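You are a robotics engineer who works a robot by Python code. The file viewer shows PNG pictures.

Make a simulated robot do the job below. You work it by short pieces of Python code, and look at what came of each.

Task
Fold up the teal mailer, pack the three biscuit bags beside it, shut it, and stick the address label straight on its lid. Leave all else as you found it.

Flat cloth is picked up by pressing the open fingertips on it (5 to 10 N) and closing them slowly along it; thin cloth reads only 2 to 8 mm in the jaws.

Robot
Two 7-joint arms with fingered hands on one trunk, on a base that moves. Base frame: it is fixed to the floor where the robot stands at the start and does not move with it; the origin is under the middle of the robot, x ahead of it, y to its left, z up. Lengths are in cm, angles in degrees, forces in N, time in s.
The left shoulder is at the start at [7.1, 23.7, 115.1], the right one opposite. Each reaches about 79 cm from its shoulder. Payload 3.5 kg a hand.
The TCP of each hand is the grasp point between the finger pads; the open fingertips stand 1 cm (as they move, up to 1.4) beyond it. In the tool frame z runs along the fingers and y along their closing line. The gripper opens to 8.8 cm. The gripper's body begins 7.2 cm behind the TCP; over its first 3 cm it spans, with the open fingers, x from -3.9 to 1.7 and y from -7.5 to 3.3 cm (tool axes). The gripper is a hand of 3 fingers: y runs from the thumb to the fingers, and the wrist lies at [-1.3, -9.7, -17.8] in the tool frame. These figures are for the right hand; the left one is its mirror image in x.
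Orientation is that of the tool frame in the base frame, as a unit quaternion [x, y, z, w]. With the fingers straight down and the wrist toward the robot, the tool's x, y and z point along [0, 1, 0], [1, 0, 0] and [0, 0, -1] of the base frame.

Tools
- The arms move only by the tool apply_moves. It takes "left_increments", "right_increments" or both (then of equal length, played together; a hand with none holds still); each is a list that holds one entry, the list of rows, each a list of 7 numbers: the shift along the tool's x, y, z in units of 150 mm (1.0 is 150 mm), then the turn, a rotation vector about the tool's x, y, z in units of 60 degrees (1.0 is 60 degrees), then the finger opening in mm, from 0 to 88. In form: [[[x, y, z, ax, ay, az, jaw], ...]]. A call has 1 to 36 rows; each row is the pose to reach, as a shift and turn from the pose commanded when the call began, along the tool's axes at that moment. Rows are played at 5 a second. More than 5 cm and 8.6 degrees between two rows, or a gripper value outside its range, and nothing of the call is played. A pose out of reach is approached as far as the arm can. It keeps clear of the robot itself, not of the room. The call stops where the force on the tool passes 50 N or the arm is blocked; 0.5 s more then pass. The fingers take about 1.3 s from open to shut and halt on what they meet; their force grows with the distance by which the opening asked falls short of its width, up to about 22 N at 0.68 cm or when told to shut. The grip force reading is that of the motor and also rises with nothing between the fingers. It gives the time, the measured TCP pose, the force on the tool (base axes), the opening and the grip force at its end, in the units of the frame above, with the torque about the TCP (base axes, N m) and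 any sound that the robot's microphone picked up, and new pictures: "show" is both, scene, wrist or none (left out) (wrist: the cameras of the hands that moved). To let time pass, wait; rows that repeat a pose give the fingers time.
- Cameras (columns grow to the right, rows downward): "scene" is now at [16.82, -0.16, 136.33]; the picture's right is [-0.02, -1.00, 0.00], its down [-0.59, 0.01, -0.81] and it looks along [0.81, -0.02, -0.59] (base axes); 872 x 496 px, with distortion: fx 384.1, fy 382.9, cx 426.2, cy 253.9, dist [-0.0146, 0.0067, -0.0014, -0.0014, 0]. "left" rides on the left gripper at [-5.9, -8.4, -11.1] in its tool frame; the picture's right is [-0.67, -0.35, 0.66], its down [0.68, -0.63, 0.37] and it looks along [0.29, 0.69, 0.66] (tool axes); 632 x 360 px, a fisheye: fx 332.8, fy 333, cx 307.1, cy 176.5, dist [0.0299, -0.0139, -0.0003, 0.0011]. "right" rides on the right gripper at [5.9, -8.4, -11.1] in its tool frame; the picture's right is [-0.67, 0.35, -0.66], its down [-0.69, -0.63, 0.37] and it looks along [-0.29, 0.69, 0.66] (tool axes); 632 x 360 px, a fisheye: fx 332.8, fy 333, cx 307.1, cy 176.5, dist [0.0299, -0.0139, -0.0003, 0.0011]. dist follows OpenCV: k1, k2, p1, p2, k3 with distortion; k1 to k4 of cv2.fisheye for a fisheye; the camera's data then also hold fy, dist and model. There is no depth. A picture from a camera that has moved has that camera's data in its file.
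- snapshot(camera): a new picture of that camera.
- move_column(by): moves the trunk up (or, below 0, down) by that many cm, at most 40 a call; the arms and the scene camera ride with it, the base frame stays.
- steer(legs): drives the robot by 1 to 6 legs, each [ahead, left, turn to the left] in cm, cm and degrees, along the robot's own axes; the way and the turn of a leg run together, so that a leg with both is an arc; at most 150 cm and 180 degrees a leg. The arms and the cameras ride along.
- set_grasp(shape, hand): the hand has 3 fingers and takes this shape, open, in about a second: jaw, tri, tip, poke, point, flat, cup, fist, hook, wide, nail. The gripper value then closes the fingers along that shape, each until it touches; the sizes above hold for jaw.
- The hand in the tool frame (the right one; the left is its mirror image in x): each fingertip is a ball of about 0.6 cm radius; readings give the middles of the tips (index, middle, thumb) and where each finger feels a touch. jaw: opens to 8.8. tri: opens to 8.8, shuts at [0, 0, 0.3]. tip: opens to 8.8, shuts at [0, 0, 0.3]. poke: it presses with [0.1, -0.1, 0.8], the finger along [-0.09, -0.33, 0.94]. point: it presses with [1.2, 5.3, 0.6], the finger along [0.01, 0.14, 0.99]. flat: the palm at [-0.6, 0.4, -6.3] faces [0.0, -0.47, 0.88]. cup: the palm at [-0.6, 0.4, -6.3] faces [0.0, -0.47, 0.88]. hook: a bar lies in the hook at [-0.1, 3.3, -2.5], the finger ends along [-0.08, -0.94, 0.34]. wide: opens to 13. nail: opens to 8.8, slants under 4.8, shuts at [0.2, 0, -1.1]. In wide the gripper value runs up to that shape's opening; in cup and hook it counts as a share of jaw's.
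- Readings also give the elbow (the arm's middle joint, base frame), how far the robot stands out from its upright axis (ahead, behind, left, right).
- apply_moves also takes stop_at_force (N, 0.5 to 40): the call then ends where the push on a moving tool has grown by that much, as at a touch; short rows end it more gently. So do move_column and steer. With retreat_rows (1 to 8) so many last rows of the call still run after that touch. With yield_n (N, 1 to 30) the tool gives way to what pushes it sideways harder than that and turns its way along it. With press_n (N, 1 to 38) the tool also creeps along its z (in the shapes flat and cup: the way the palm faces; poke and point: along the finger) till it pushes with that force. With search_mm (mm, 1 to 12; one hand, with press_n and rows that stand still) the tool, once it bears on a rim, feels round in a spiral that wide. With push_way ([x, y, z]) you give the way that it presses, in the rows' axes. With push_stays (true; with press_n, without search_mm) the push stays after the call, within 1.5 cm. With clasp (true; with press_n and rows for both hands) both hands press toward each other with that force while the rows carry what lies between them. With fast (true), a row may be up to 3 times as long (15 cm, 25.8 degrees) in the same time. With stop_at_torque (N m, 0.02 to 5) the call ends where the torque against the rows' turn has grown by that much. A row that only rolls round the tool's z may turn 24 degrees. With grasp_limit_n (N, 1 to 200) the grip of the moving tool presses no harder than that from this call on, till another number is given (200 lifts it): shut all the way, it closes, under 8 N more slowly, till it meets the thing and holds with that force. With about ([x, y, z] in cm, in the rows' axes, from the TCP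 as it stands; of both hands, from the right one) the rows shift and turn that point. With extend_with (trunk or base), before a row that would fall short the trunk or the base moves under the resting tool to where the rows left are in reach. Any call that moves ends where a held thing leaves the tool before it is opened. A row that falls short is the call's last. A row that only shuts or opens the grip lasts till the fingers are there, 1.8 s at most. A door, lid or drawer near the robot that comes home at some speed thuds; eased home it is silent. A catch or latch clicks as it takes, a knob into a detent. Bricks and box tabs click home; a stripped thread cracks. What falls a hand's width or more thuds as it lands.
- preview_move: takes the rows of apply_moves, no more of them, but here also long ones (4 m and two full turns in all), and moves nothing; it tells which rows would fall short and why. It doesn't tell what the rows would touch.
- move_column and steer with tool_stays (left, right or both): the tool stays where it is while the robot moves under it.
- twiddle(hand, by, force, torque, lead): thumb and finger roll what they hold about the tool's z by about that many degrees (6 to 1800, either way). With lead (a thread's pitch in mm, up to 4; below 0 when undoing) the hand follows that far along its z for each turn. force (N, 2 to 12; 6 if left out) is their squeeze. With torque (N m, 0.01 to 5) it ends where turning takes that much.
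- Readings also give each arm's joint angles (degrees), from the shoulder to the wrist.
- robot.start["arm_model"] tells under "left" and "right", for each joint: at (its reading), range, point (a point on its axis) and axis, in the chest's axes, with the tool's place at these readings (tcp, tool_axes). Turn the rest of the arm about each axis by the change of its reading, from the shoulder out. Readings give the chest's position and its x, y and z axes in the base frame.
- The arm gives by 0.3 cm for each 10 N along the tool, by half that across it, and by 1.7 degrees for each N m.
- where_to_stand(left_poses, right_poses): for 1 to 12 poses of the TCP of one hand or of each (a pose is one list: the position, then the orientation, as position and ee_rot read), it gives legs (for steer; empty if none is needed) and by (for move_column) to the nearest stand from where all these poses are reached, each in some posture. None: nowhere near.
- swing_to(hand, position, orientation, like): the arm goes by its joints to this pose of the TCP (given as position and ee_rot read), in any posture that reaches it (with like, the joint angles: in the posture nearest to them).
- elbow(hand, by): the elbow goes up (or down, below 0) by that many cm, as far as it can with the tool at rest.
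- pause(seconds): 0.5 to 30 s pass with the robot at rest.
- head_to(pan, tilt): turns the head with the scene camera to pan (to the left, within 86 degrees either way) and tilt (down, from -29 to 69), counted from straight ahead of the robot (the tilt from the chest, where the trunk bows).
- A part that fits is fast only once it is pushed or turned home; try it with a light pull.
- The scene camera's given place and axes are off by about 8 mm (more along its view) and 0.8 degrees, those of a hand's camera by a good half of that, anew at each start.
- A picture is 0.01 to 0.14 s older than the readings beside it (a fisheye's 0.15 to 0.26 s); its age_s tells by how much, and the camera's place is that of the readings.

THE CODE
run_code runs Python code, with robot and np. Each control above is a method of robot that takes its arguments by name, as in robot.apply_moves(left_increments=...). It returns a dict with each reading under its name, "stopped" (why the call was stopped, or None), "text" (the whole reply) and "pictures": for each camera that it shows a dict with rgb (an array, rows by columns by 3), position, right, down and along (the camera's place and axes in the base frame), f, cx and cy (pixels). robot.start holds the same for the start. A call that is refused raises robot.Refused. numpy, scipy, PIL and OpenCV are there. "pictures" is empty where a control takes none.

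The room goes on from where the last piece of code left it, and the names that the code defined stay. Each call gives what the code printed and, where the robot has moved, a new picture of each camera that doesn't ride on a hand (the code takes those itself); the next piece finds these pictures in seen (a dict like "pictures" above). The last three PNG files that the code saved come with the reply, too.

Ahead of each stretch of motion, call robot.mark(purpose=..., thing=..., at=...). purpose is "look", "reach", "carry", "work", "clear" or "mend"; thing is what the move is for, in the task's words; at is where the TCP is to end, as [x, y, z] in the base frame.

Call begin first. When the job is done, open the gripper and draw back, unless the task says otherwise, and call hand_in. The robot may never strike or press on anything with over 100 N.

Request:
begin()

```text
The code runs in /workdir/runs/start0.
t: 0.0
left_position: [49.67, 29.64, 107.82]
left_ee_rot: [0.707, 0.707, -0.001, 0.0]
left_force: [-0.2, 0.7, 0.1]
left_ft_torque: [0.0, 0.01, -0.02]
left_opening: 8.76
left_gripper_force: 0.0
left_shape: jaw
left_fingertips: [[-0.51, 4.95, 0.28], [0.93, 5.06, 0.26], [0.04, -5.07, 0.12]]
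left_joint angles: [61.9, 82.9, -30.2, 118.6, 103.4, -99.6, 80.6]
left_elbow: [20.52, 50.7, 117.03]
right_position: [45.58, -17.19, 104.38]
right_ee_rot: [0.707, 0.707, -0.001, -0.001]
right_force: [0.2, 0.0, -0.3]
right_ft_torque: [-0.02, 0.04, 0.0]
right_opening: 8.75
right_gripper_force: 0.1
right_shape: jaw
right_fingertips: [[0.51, 4.88, 0.2], [-0.91, 5.0, 0.35], [-0.03, -5.09, 0.13]]
right_joint angles: [100.7, 76.4, -77.3, 131.8, -138.7, 91.6, -124.4]
right_elbow: [26.25, -45.64, 124.58]
trunk travel left (down, up): [-22.5, 23.0]
robot x, y, heading: [0.02, 0.22, 0.2]
stands out: [56.0, 23.0, 57.6, 52.2]
chest position: [1.49, 0.03, 114.82]
chest axes: [[0.9898, -0.0001, -0.1426], [0.0, 1.0, -0.0004], [0.1426, 0.0004, 0.9898]]
head pan, tilt: [-1.3, 28.2]
at 0 s; pictures: scene
```

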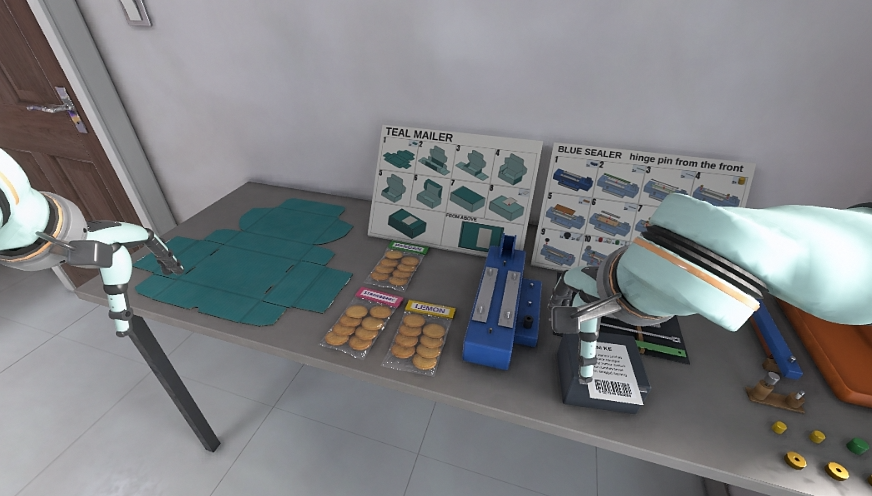

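```python
import numpy as np, cv2
from PIL import Image
print(robot.start.keys())
p=robot.start['pictures']
for k,v in p.items():
    print(k,{a:b for a,b in v.items() if a!='rgb'})
print(robot.start['arm_model'])
im=p['scene']['rgb']
Image.fromarray(im).save('s0.png')
def crop(im,box,s,name):
    x0,y0,x1,y1=box
    c=cv2.resize(im[y0:y1,x0:x1],None,fx=s,fy=s,interpolation=cv2.INTER_CUBIC)
    Image.fromarray(c).save(name)
crop(im,(360,115,560,265),6,'card.png')
crop(im,(120,180,380,340),5,'box.png')
```

```text
dict_keys(['stopped', 'text', 't', 'left_position', 'left_ee_rot', 'left_force', 'left_ft_torque', 'left_opening', 'left_gripper_force', 'left_shape', 'left_fingertips', 'left_joint angles', 'left_elbow', 'right_position', 'right_ee_rot', 'right_force', 'right_ft_torque', 'right_opening', 'right_gripper_force', 'right_shape', 'right_fingertips', 'right_joint angles', 'right_elbow', 'trunk travel left (down, up)', 'robot x, y, heading', 'stands out', 'chest position', 'chest axes', 'head pan, tilt', 'pictures', 'arm_model'])
scene {'position': array([ 16.82,  -0.16, 136.33]), 'right': array([-0.0217, -0.9998,  0.0035]), 'down': array([-0.5927,  0.01  , -0.8054]), 'along': array([ 0.8051, -0.0195, -0.5928]), 'f': 384.1, 'cx': 426.2, 'cy': 253.9, 'fy': 382.9, 'dist': array([-0.0146,  0.0067, -0.0014, -0.0014,  0.    ]), 'model': 'radial', 'age_s': 0.03}
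right {'position': array([ 37.48, -11.32, 115.51]), 'right': array([ 0.3485, -0.6713,  0.6541]), 'down': array([-0.6315, -0.6839, -0.3653]), 'along': array([ 0.6926, -0.2858, -0.6623]), 'f': 332.8, 'cx': 307.1, 'cy': 176.5, 'fy': 333.0, 'dist': array([ 0.0299, -0.0139, -0.0003,  0.0011]), 'model': 'fisheye', 'age_s': 0.192}
left {'position': array([ 41.19,  23.77, 118.86]), 'right': array([-0.3468, -0.67  , -0.6564]), 'down': array([-0.6296,  0.685 , -0.3665]), 'along': array([ 0.6952,  0.2861, -0.6594]), 'f': 332.8, 'cx': 307.1, 'cy': 176.5, 'fy': 333.0, 'dist': array([ 0.0299, -0.0139, -0.0003,  0.0011]), 'model': 'fisheye', 'age_s': 0.256}
{'left': {'at': [61.89, 82.9, -30.17, 118.6, 103.44, -99.64, 80.64], 'range': [[-66.0, 170.0], [-23.0, 147.0], [-147.0, 147.0], [2.0, 144.0], [-164.0, 164.0], [-164.0, 164.0], [-172.0, 172.0]], 'point': [[3.65, 17.26, 0.09], [5.4, 23.68, 1.1], [8.68, 32.07, 1.88], [18.66, 50.59, 5.02], [25.61, 45.5, 9.23], [36.07, 30.74, 16.34], [39.98, 30.74, 12.47]], 'axis': [[0.0009, -0.9552, -0.2959], [0.4688, -0.2609, 0.8439], [-0.3624, -0.9281, -0.0856], [0.4608, -0.0986, -0.882], [-0.5378, 0.7596, -0.3658], [-0.9564, -0.1417, -0.2556], [-0.7109, -0.0005, 0.7033]], 'slides': [False, False, False, False, False, False, False], 'tcp': [48.22, 29.47, 0.14], 'tool_axes': [[-0.0008, 1.0, -0.0001], [0.9895, 0.0008, 0.1444], [0.1444, 0.0, -0.9895]]}, 'right': {'at': [100.67, 76.45, -77.29, 131.84, -138.7, 91.59, -124.37], 'range': [[-66.0, 170.0], [-23.0, 147.0], [-147.0, 147.0], [2.0, 144.0], [-164.0, 164.0], [-164.0, 164.0], [-172.0, 172.0]], 'point': [[3.65, -17.35, 0.08], [5.6, -23.39, 2.34], [10.13, -30.55, 5.46], [22.96, -45.58, 13.35], [27.82, -37.32, 13.82], [32.65, -18.55, 12.38], [36.56, -18.55, 8.51]], 'axis': [[-0.0008, -0.9555, 0.2952], [0.1879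, -0.29, -0.9384], [0.5013, -0.7933, 0.3456], [-0.3692, 0.1651, 0.9146], [0.2486, 0.9658, -0.0741], [-0.1473, 0.4899, -0.8592], [0.7106, 0.0007, -0.7036]], 'slides': [False, False, False, False, False, False, False], 'tcp': [44.8, -17.27, -3.82], 'tool_axes': [[0.0002, 1.0, 0.0012], [0.9896, -0.0004, 0.1441], [0.1441, 0.0011, -0.9896]]}}
at 0 s; pictures: s0.png, card.png, box.png
```

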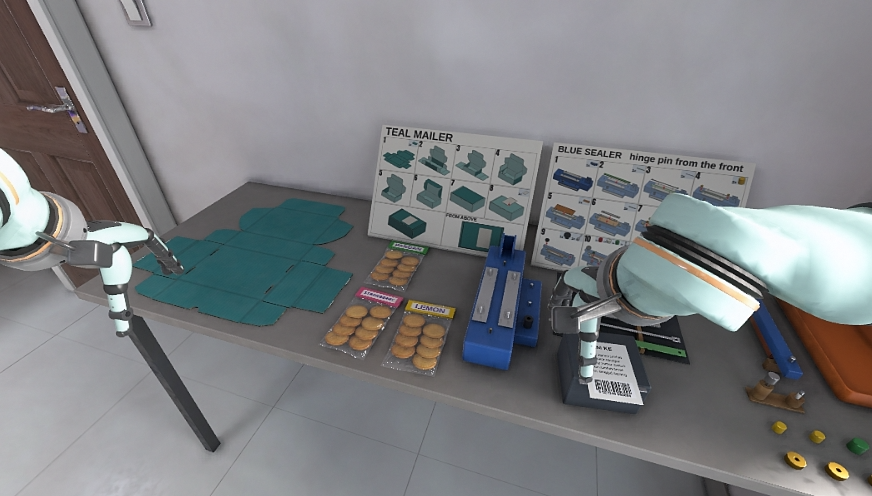

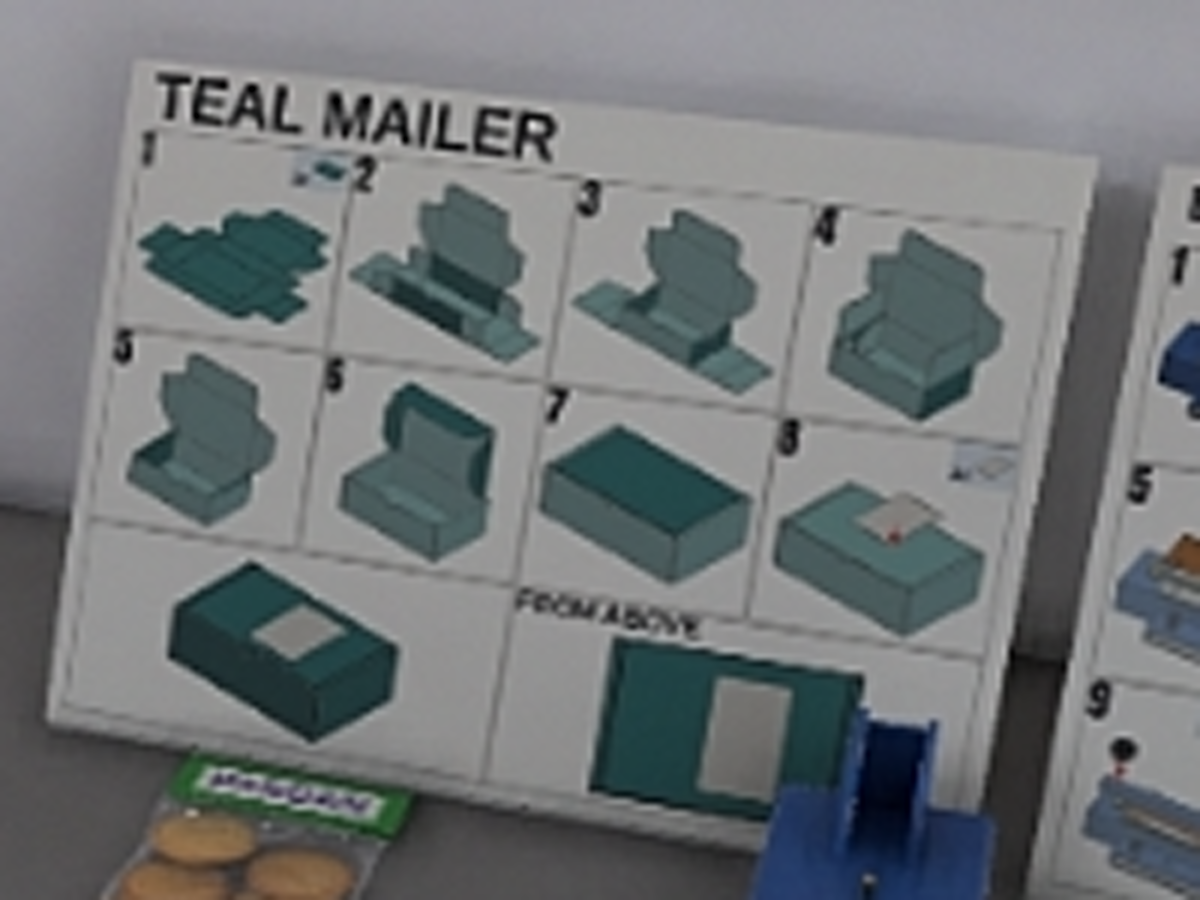

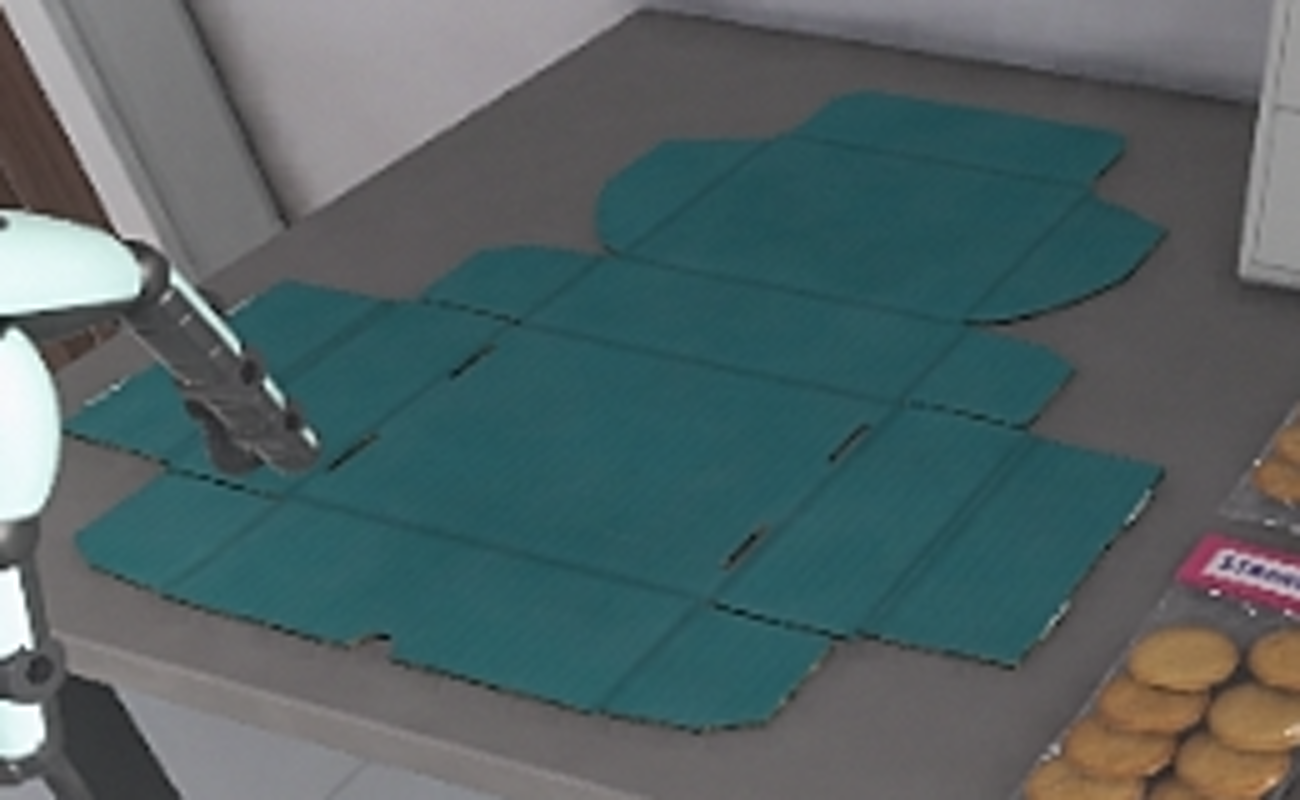

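```python
for k in ['left','right']:
    Image.fromarray(cv2.resize(p[k]['rgb'],None,fx=2,fy=2,interpolation=cv2.INTER_CUBIC)).save(k+'0.png')
crop(im,(520,260,720,440),5,'label.png')
```

```text
at 0 s; pictures: left0.png, right0.png, label.png
```

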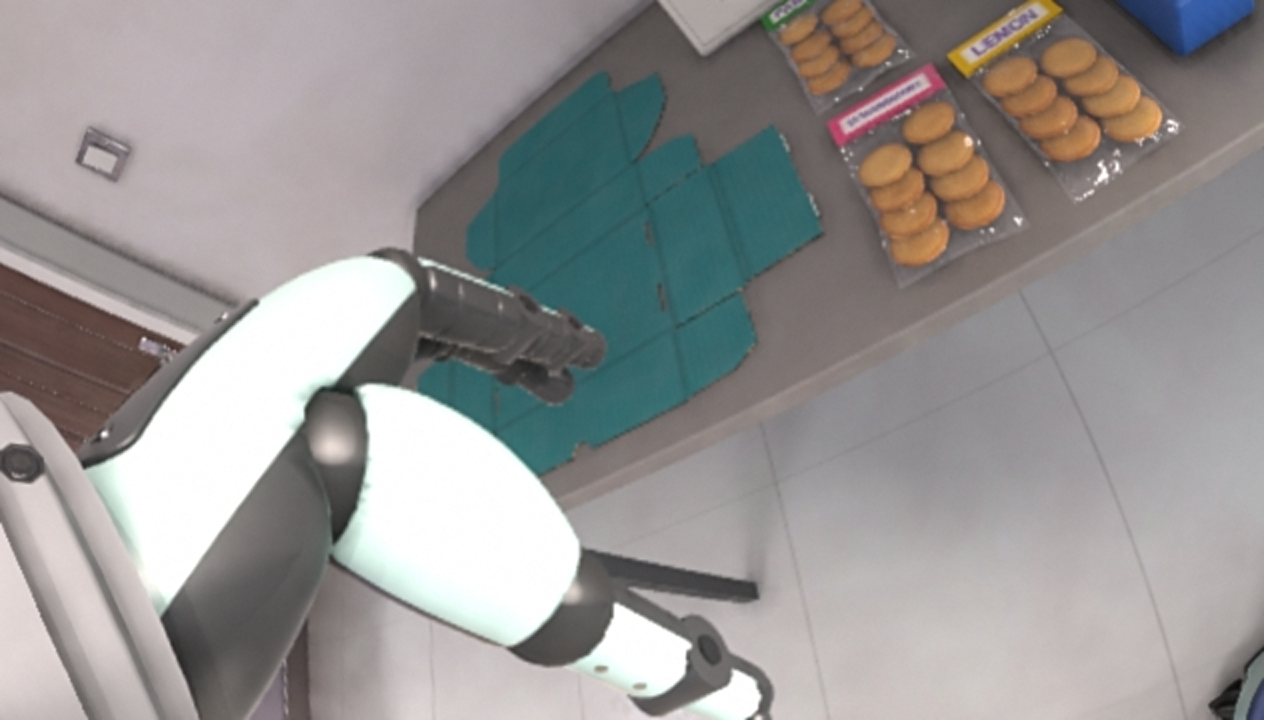

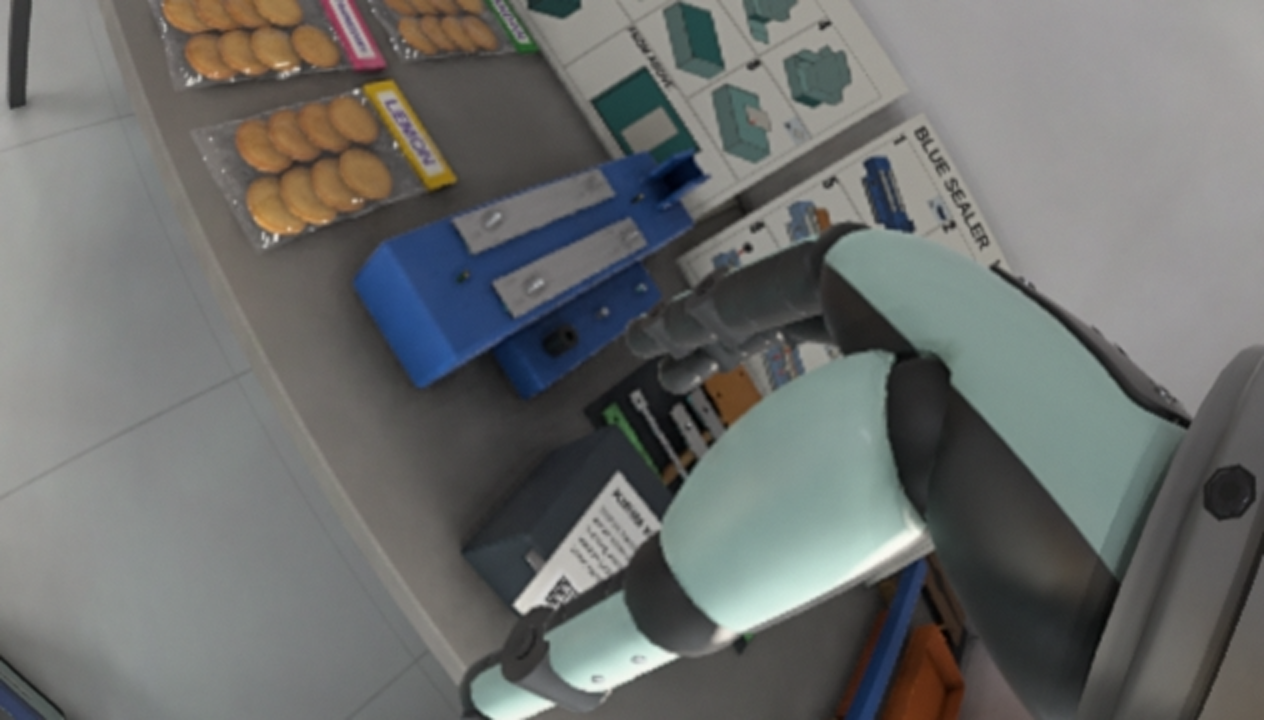

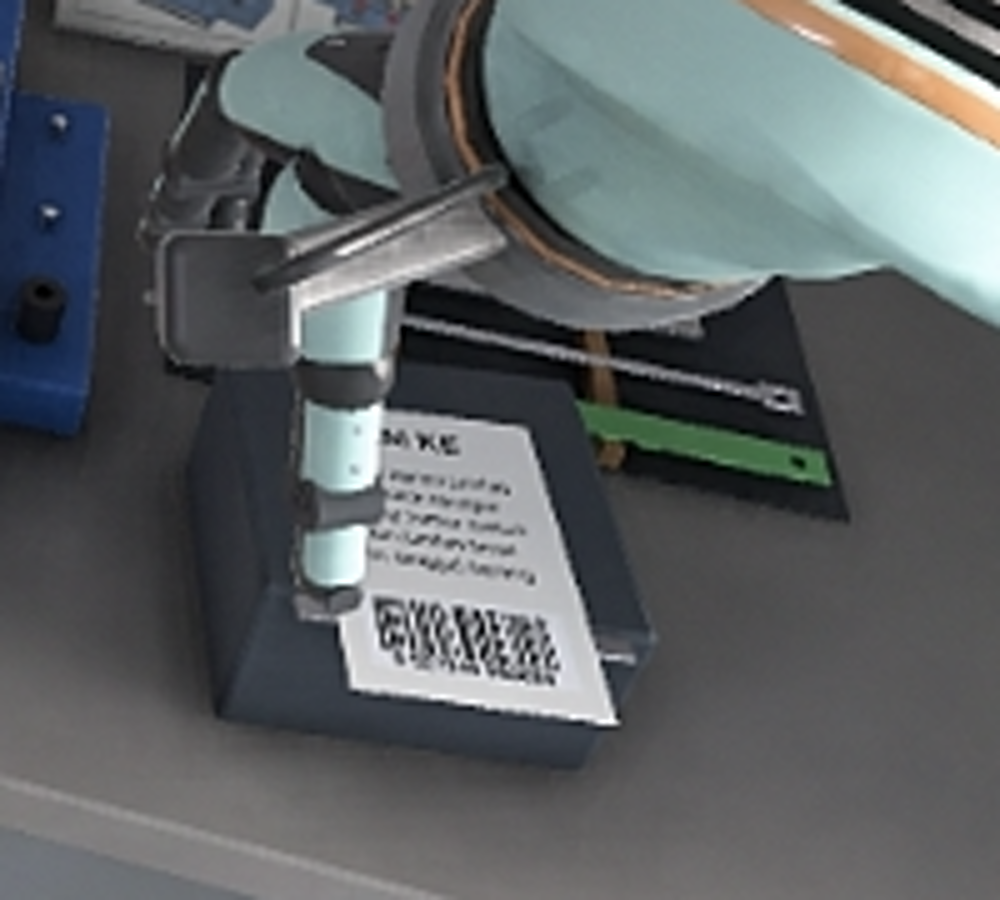

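```python
from scipy.spatial.transform import Rotation as Rot
def Kmat(c): return np.array([[c['f'],0,c['cx']],[0,c['fy'],c['cy']],[0,0,1.]])
def camR(c):
    M=np.array([c['right'],c['down'],c['along']]).T
    u,s,vt=np.linalg.svd(M); return u@vt
def ray(c,uv):
    uv=np.array(uv,float).reshape(-1,1,2)
    if c['model']=='fisheye':
        n=cv2.fisheye.undistortPoints(uv,Kmat(c),np.array(c['dist'],float))
    else:
        n=cv2.undistortPoints(uv,Kmat(c),np.array(c['dist'],float))
    n=n.reshape(-1,2)
    d=np.c_[n,np.ones(len(n))]@camR(c).T
    d/=np.linalg.norm(d,axis=1)[:,None]
    return d
def onz(c,uv,z):
    d=ray(c,uv); o=np.array(c['position'],float)
    t=(z-o[2])/d[:,2]
    r=o+t[:,None]*d
    return r[0] if np.ndim(uv)==1 else r
def proj(c,P):
    P1=np.array(P,float).reshape(-1,3)
    Q=(P1-np.array(c['position']))@camR(c)
    if c['model']=='fisheye':
        r=np.hypot(Q[:,0],Q[:,1]); th=np.arctan2(r,Q[:,2]); k=c['dist']
        td=th*(1+k[0]*th**2+k[1]*th**4+k[2]*th**6+k[3]*th**8)
        uv=np.c_[c['f']*td*Q[:,0]/np.maximum(r,1e-9)+c['cx'],c['fy']*td*Q[:,1]/np.maximum(r,1e-9)+c['cy']]
    else:
        uv,_=cv2.projectPoints(Q,np.zeros(3),np.zeros(3),Kmat(c),np.array(c['dist'],float)); uv=uv.reshape(-1,2)
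    return uv[0] if np.ndim(P)==1 else uv
def tri(obs):
    A=np.zeros((3,3));b=np.zeros(3)
    for c,uv in obs:
        d=ray(c,uv)[0];o=np.array(c['position']);M=np.eye(3)-np.outer(d,d);A+=M;b+=M@o
    X=np.linalg.solve(A,b)
    return X,[np.round(proj(c,X)-np.array(uv),1) for c,uv in obs]
S0,L0,R0=p['scene'],p['left'],p['right']
def cs(x,y): return (120+(x+.5)/5-.5,180+(y+.5)/5-.5)
def h2(x,y): return ((x+.5)/2-.5,(y+.5)/2-.5)
for a,b in [((1163,468),(775,126)),((1018,665),(823,233)),((708,601),(677,326)),((905,402),(648,205)),((375,637),(582,446)),((1167,232),(659,73)),((645,8),(417,208))]:
    print(tri([(S0,cs(*a)),(L0,h2(*b))]))
print(tri([(S0,(455,309)),(L0,h2(1062,10)),(R0,h2(456,181))]))
print(tri([(S0,(408,300)),(L0,h2(949,55)),(R0,h2(391,81))]))
```

```text
(array([89.97627973, 16.03126351, 77.53511781]), [array([ 0.1, -2.3]), array([2.1, 2.2])])
(array([77.39746066, 20.67267333, 76.60739123]), [array([ 0.6, -2.1]), array([1.5, 2.4])])
(array([81.64578753, 35.43324442, 76.69631294]), [array([ 0.7, -2.2]), array([1.5, 2.4])])
(array([96.77487341, 30.35526079, 76.71168435]), [array([-0.1, -2.6]), array([2.4, 2.1])])
(array([81.22517812, 50.75871389, 74.85663206]), [array([ 1.1, -1.5]), array([0.6, 1.9])])
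(array([110.9520296 ,  18.70104101,  78.2057214 ]), [array([-0.6, -2.8]), array([2.9, 1.8])])
(array([135.52591766,  56.85289638,  80.78644986]), [array([-2.5, -2.6]), array([3.5, 0. ])])
(array([75.4385765 , -7.84999857, 78.66289985]), [array([ 0.4, -0.6]), array([-3.1, -4.4]), array([-5.6,  3.3])])
(array([79.31473557,  2.09027593, 78.63999897]), [array([ 0.9, -3.3]), array([1.6, 2.3]), array([-1.7,  0.7])])
at 0 s; pictures: none, as the robot has not moved
```

```python
def topview(c,z,xr,yr,s,name=None,grid=5,O=None,ang=0):
    # image up = +x , left = +y
    xs=np.arange(xr[1],xr[0],-1/s); ys=np.arange(yr[1],yr[0],-1/s)
    X,Y=np.meshgrid(xs,ys,indexing='ij')
    if O is not None:
        ca,sa=np.cos(np.radians(ang)),np.sin(np.radians(ang))
        X,Y=O[0]+ca*X-sa*Y,O[1]+sa*X+ca*Y
    P=np.c_[X.ravel(),Y.ravel(),np.full(X.size,z)]
    uv=proj(c,P).astype(np.float32).reshape(X.shape+(2,))
    out=cv2.remap(c['rgb'],uv[...,0],uv[...,1],cv2.INTER_CUBIC)
    if grid:
        ov=out.copy()
        for x in np.arange(np.ceil(xr[0]/grid)*grid,xr[1],grid):
            r=int(round((xr[1]-x)*s)); cv2.line(ov,(0,r),(out.shape[1],r),(255,255,0),1); cv2.putText(out,'%g'%x,(2,r-2),0,0.45,(255,255,0),1);cv2.putText(ov,'%g'%x,(2,r-2),0,0.45,(255,255,0),1)
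        for y in np.arange(np.ceil(yr[0]/grid)*grid,yr[1],grid):
            r=int(round((yr[1]-y)*s)); cv2.line(ov,(r,0),(r,out.shape[0]),(255,255,0),1); cv2.putText(out,'%g'%y,(r+2,12),0,0.45,(255,255,0),1);cv2.putText(ov,'%g'%y,(r+2,12),0,0.45,(255,255,0),1)
        out=cv2.addWeighted(out,0.75,ov,0.25,0)
    if name: Image.fromarray(out).save(name)
    return out
topview(S0,76,(35,150),(-70,100),8,'top.png',10);
print(onz(S0,[(76,292),(330,362),(560,430),(780,493)],76))
```

```text
[[ 84.93727754  79.68446728  76.        ]
 [ 64.01519751  17.02287843  76.        ]
 [ 49.51835947 -23.04055316  76.        ]
 [ 39.26016372 -52.10615672  76.        ]]
at 0 s; pictures: top.png
```

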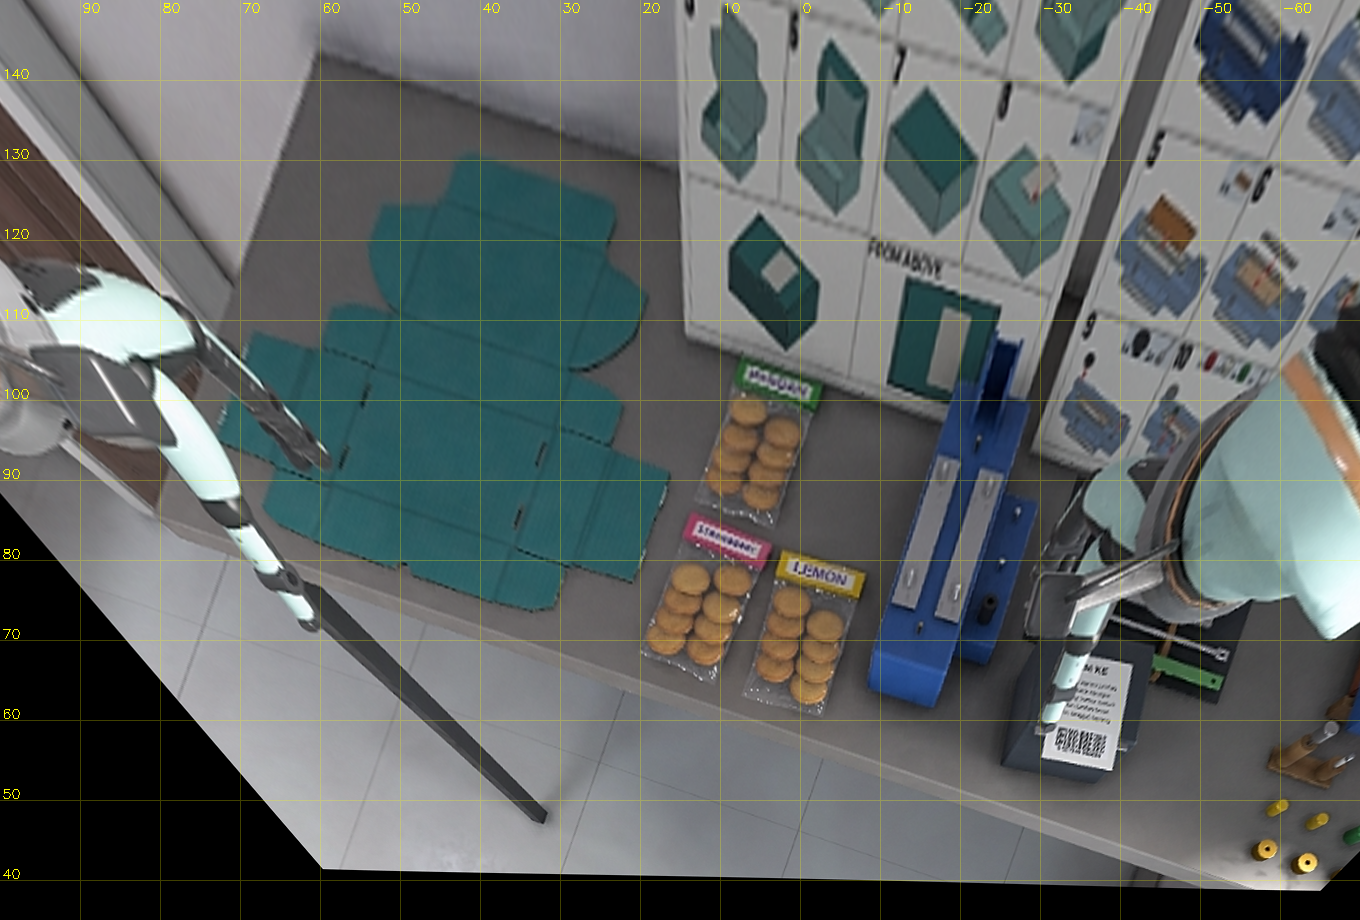

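```python
B=[cs(708,601),cs(905,402),cs(520,322),cs(287,497)]
for z in (75,76,77):
    Q=onz(S0,B,z); c=Q.mean(0)
    print(z,np.round(Q,1).tolist(),c.round(1),[np.linalg.norm(Q[i]-Q[(i+1)%4]).round(1) for i in range(4)],[np.degrees(np.arctan2(*(Q[(i+1)%4]-Q[i])[[1,0]])).round(1) for i in range(4)])
print(onz(S0,(213,450),0), onz(S0,(130,318),73))
E=onz(S0,[(76,292),(330,362),(560,430),(780,493)],76)
u=np.array([np.cos(np.radians(-19.1)),np.sin(np.radians(-19.1))]); v=np.array([-u[1],u[0]])
print(E[:,:2]@u,E[:,:2]@v)
c=onz(S0,B,76).mean(0); print(c[:2]@u,c[:2]@v)
for nm,uv in dict(straw=(362,325),lemon=(420,340),pandan=(397,268),label=(617,380)).items():
    q=onz(S0,uv,77 if nm!='label' else 84); print(nm,q[:2]@u,q[:2]@v)
```

```text
75 [[82.8, 36.4, 75.0], [97.9, 30.9, 75.0], [105.7, 54.1, 75.0], [90.6, 59.5, 75.0]] [94.2 45.2 75. ] [np.float64(16.1), np.float64(24.5), np.float64(16.0), np.float64(24.5)] [np.float64(-19.7), np.float64(71.6), np.float64(160.3), np.float64(-108.6)]
76 [[81.7, 35.8, 76.0], [96.6, 30.4, 76.0], [104.2, 53.2, 76.0], [89.4, 58.6, 76.0]] [93.  44.5 76. ] [np.float64(15.9), np.float64(24.1), np.float64(15.8), np.float64(24.1)] [np.float64(-19.7), np.float64(71.6), np.float64(160.3), np.float64(-108.6)]
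77 [[80.6, 35.2, 77.0], [95.3, 29.9, 77.0], [102.8, 52.4, 77.0], [88.2, 57.6, 77.0]] [91.7 43.8 77. ] [np.float64(15.6), np.float64(23.7), np.float64(15.5), np.float64(23.7)] [np.float64(-19.7), np.float64(71.6), np.float64(160.3), np.float64(-108.6)]
[85.81263977 73.1287798   0.        ] [79.28348634 65.27472659 73.        ]
[54.18720405 54.92090073 54.33160131 54.14891612] [103.09074817  37.03266889  -5.5688521  -36.39102783]
73.29059386190181 72.47465240910843
straw 64.74046493796567 34.88131997670929
lemon 64.63583451171347 22.117124504051063
pandan 84.84413899577959 34.94133776339835
label 60.66777341187765 -12.49287148791214
at 0 s; pictures: none, as the robot has not moved
```

```python
for uv in [(310,600),(310,715),(600,715),(1180,715)]:
    q=onz(L0,h2(*uv),0); print(uv,q.round(0),q[:2]@u,q[:2]@v)
for z in (10,20,30):
    print(z,onz(L0,h2(1215,700),z).round(0),onz(L0,h2(1255,650),z).round(0),onz(R0,h2(5,660),z).round(0),onz(R0,h2(60,715),z).round(0))
q=onz(S0,(72,290),0); print(q,q[:2]@u,q[:2]@v)
q=onz(S0,(5,245),0); print(q,q[:2]@u,q[:2]@v)
```

```text
(310, 600) [194. 253.   0.] 101.01020063437855 302.60248992305554
(310, 715) [147. 265.  -0.] 51.64269440279418 298.68662649683995
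(600, 715) [ 86. 122.   0.] 41.653191469285204 143.400585247212
(1180, 715) [23. 23.  0.] 14.658666770812058 29.334627346355575
10 [23. 18. 10.] [25.  9. 10.] [23. -1. 10.] [ 22. -12.  10.]
20 [25. 18. 20.] [26. 10. 20.] [25. -2. 20.] [ 24. -12.  20.]
30 [26. 19. 30.] [28. 12. 30.] [26. -3. 30.] [ 25. -12.  30.]
[172.37342261 183.49096222   0.        ] 102.84255104113505 229.79325432783222
[214.9590769  254.06470738   0.        ] 119.99082611615037 310.4166263663381
at 0 s; pictures: none, as the robot has not moved
```

```python
def arc_leg(cur,tgt):
    x,y,h=cur; X,Y,H=tgt
    d=Rot.from_euler('z',-h,degrees=True).apply([X-x,Y-y,0])[:2]
    th=np.radians(H-h)
    if abs(th)<1e-4: return [float(d[0]),float(d[1]),0.]
    V=np.array([[np.sin(th),-(1-np.cos(th))],[1-np.cos(th),np.sin(th)]])/th
    a=np.linalg.solve(V,d); return [float(a[0]),float(a[1]),float(H-h)]
T=22*u+70*v
leg=arc_leg(robot.start['robot x, y, heading'],(T[0],T[1],-19.1)); print(T,leg)
robot.mark(purpose='reach',thing='teal mailer',at=[float(T[0]+45*u[0]-17*v[0]),float(T[1]+45*u[1]-17*v[1]),104.4])
r=robot.steer(legs=[leg]); print(r['text'])
robot.mark(purpose='look',thing='teal mailer',at=list(map(float,r['right_position'])))
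r=robot.head_to(pan=0,tilt=45); print(r['text'])
S1=r['pictures']['scene']
```

```text
[43.694129   58.94763007] [33.59775218681849, 65.41017724213063, -19.3]
t: 4.1
left_position: [100.55, 69.54, 107.93]
left_ee_rot: [0.817, 0.576, 0.0, 0.001]
left_force: [0.5, 0.1, 0.1]
left_ft_torque: [-0.01, 0.05, 0.05]
left_opening: 8.76
left_gripper_force: 0.1
left_shape: jaw
left_fingertips: [[-0.51, 4.95, 0.28], [0.93, 5.06, 0.26], [0.04, -5.07, 0.12]]
left_joint angles: [62.0, 82.9, -30.2, 118.6, 103.5, -99.7, 80.7]
left_elbow: [80.74, 99.07, 117.21]
right_position: [81.1, 26.79, 104.44]
right_ee_rot: [0.817, 0.577, 0.0, -0.001]
right_force: [-0.6, 0.0, 1.0]
right_ft_torque: [0.04, 0.02, 0.0]
right_opening: 8.75
right_gripper_force: 0.1
right_shape: jaw
right_fingertips: [[0.51, 4.88, 0.2], [-0.91, 5.0, 0.35], [-0.03, -5.09, 0.13]]
right_joint angles: [100.7, 76.5, -77.3, 131.8, -138.6, 91.6, -124.4]
right_elbow: [53.14, 6.72, 125.07]
trunk travel left (down, up): [-22.5, 22.9]
robot x, y, heading: [44.13, 58.23, -19.7]
stands out: [55.9, 24.0, 57.4, 52.4]
chest position: [45.41, 58.04, 114.78]
chest axes: [[0.932, -0.3337, -0.1416], [0.3372, 0.9414, 0.0011], [0.1329, -0.0488, 0.9899]]
head pan, tilt: [-1.3, 28.2]
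t: 5.3
left_position: [100.64, 69.6, 107.85]
left_ee_rot: [0.817, 0.576, -0.001, 0.0]
left_force: [0.0, -0.4, 0.6]
left_ft_torque: [0.01, 0.01, 0.04]
left_opening: 8.76
left_gripper_force: 0.1
left_shape: jaw
left_fingertips: [[-0.51, 4.95, 0.28], [0.93, 5.06, 0.26], [0.04, -5.07, 0.12]]
left_joint angles: [62.0, 82.8, -30.2, 118.5, 103.5, -99.7, 80.6]
left_elbow: [80.89, 98.79, 117.22]
right_position: [81.2, 26.96, 104.3]
right_ee_rot: [0.817, 0.577, 0.0, -0.001]
right_force: [-0.1, 0.5, 0.3]
right_ft_torque: [0.01, 0.05, 0.02]
right_opening: 8.75
right_gripper_force: 0.0
right_shape: jaw
right_fingertips: [[0.51, 4.88, 0.2], [-0.91, 5.0, 0.35], [-0.03, -5.09, 0.13]]
right_joint angles: [100.7, 76.4, -77.3, 131.8, -138.6, 91.6, -124.5]
right_elbow: [53.14, 6.72, 125.07]
trunk travel left (down, up): [-22.5, 22.9]
robot x, y, heading: [44.11, 58.22, -19.7]
stands out: [56.0, 24.0, 57.6, 52.2]
chest position: [45.41, 58.01, 114.76]
chest axes: [[0.9318, -0.3337, -0.1426], [0.3371, 0.9415, -0.0003], [0.1344, -0.0478, 0.9898]]
head pan, tilt: [0.0, 45.0]
at 5 s; pictures: scene
```

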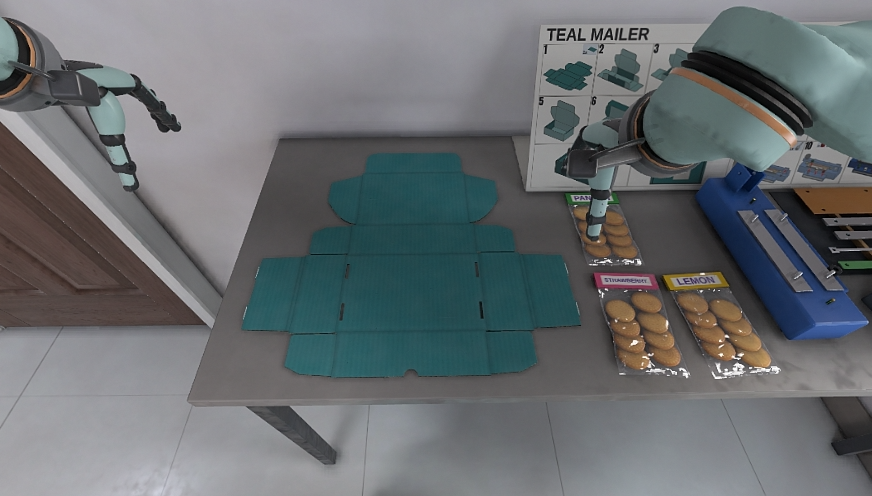

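```python
def snap(cam,n=1):
    cs_=[robot.snapshot(camera=cam)['pictures'][cam] for i in range(n)]
    c=dict(cs_[-1]); c['rgb']=np.mean([k['rgb'].astype(float) for k in cs_],0).round().astype(np.uint8); return c
S1=snap('scene',6); L1=snap('left',4); R1=snap('right',4)
def crop(c,box,s,name,gain=1.0):
    im=c['rgb'] if isinstance(c,dict) else c
    x0,y0,x1,y1=box
    o=cv2.resize(im[y0:y1,x0:x1],None,fx=s,fy=s,interpolation=cv2.INTER_CUBIC)
    o=np.clip(o.astype(float)*gain,0,255).astype(np.uint8)
    Image.fromarray(o).save(name)
crop(S1,(230,140,600,410),4,'a.png',1.5)
crop(L1,(0,0,632,360),2.5,'b.png',1.1)
crop(R1,(0,0,632,360),2.5,'c.png',1.3)
print({a:b for a,b in S1.items() if a!='rgb'})
```

```text
{'position': array([ 58.4 ,  53.37, 133.72]), 'right': array([-3.374e-01, -9.414e-01,  4.000e-04]), 'down': array([-0.7543,  0.2701, -0.5984]), 'along': array([ 0.5632, -0.2022, -0.8012]), 'f': 384.1, 'cx': 426.2, 'cy': 253.9, 'fy': 382.9, 'dist': array([-0.0146,  0.0067, -0.0014, -0.0014,  0.    ]), 'model': 'radial', 'age_s': 0.026}
at 5 s; pictures: a.png, b.png, c.png
```

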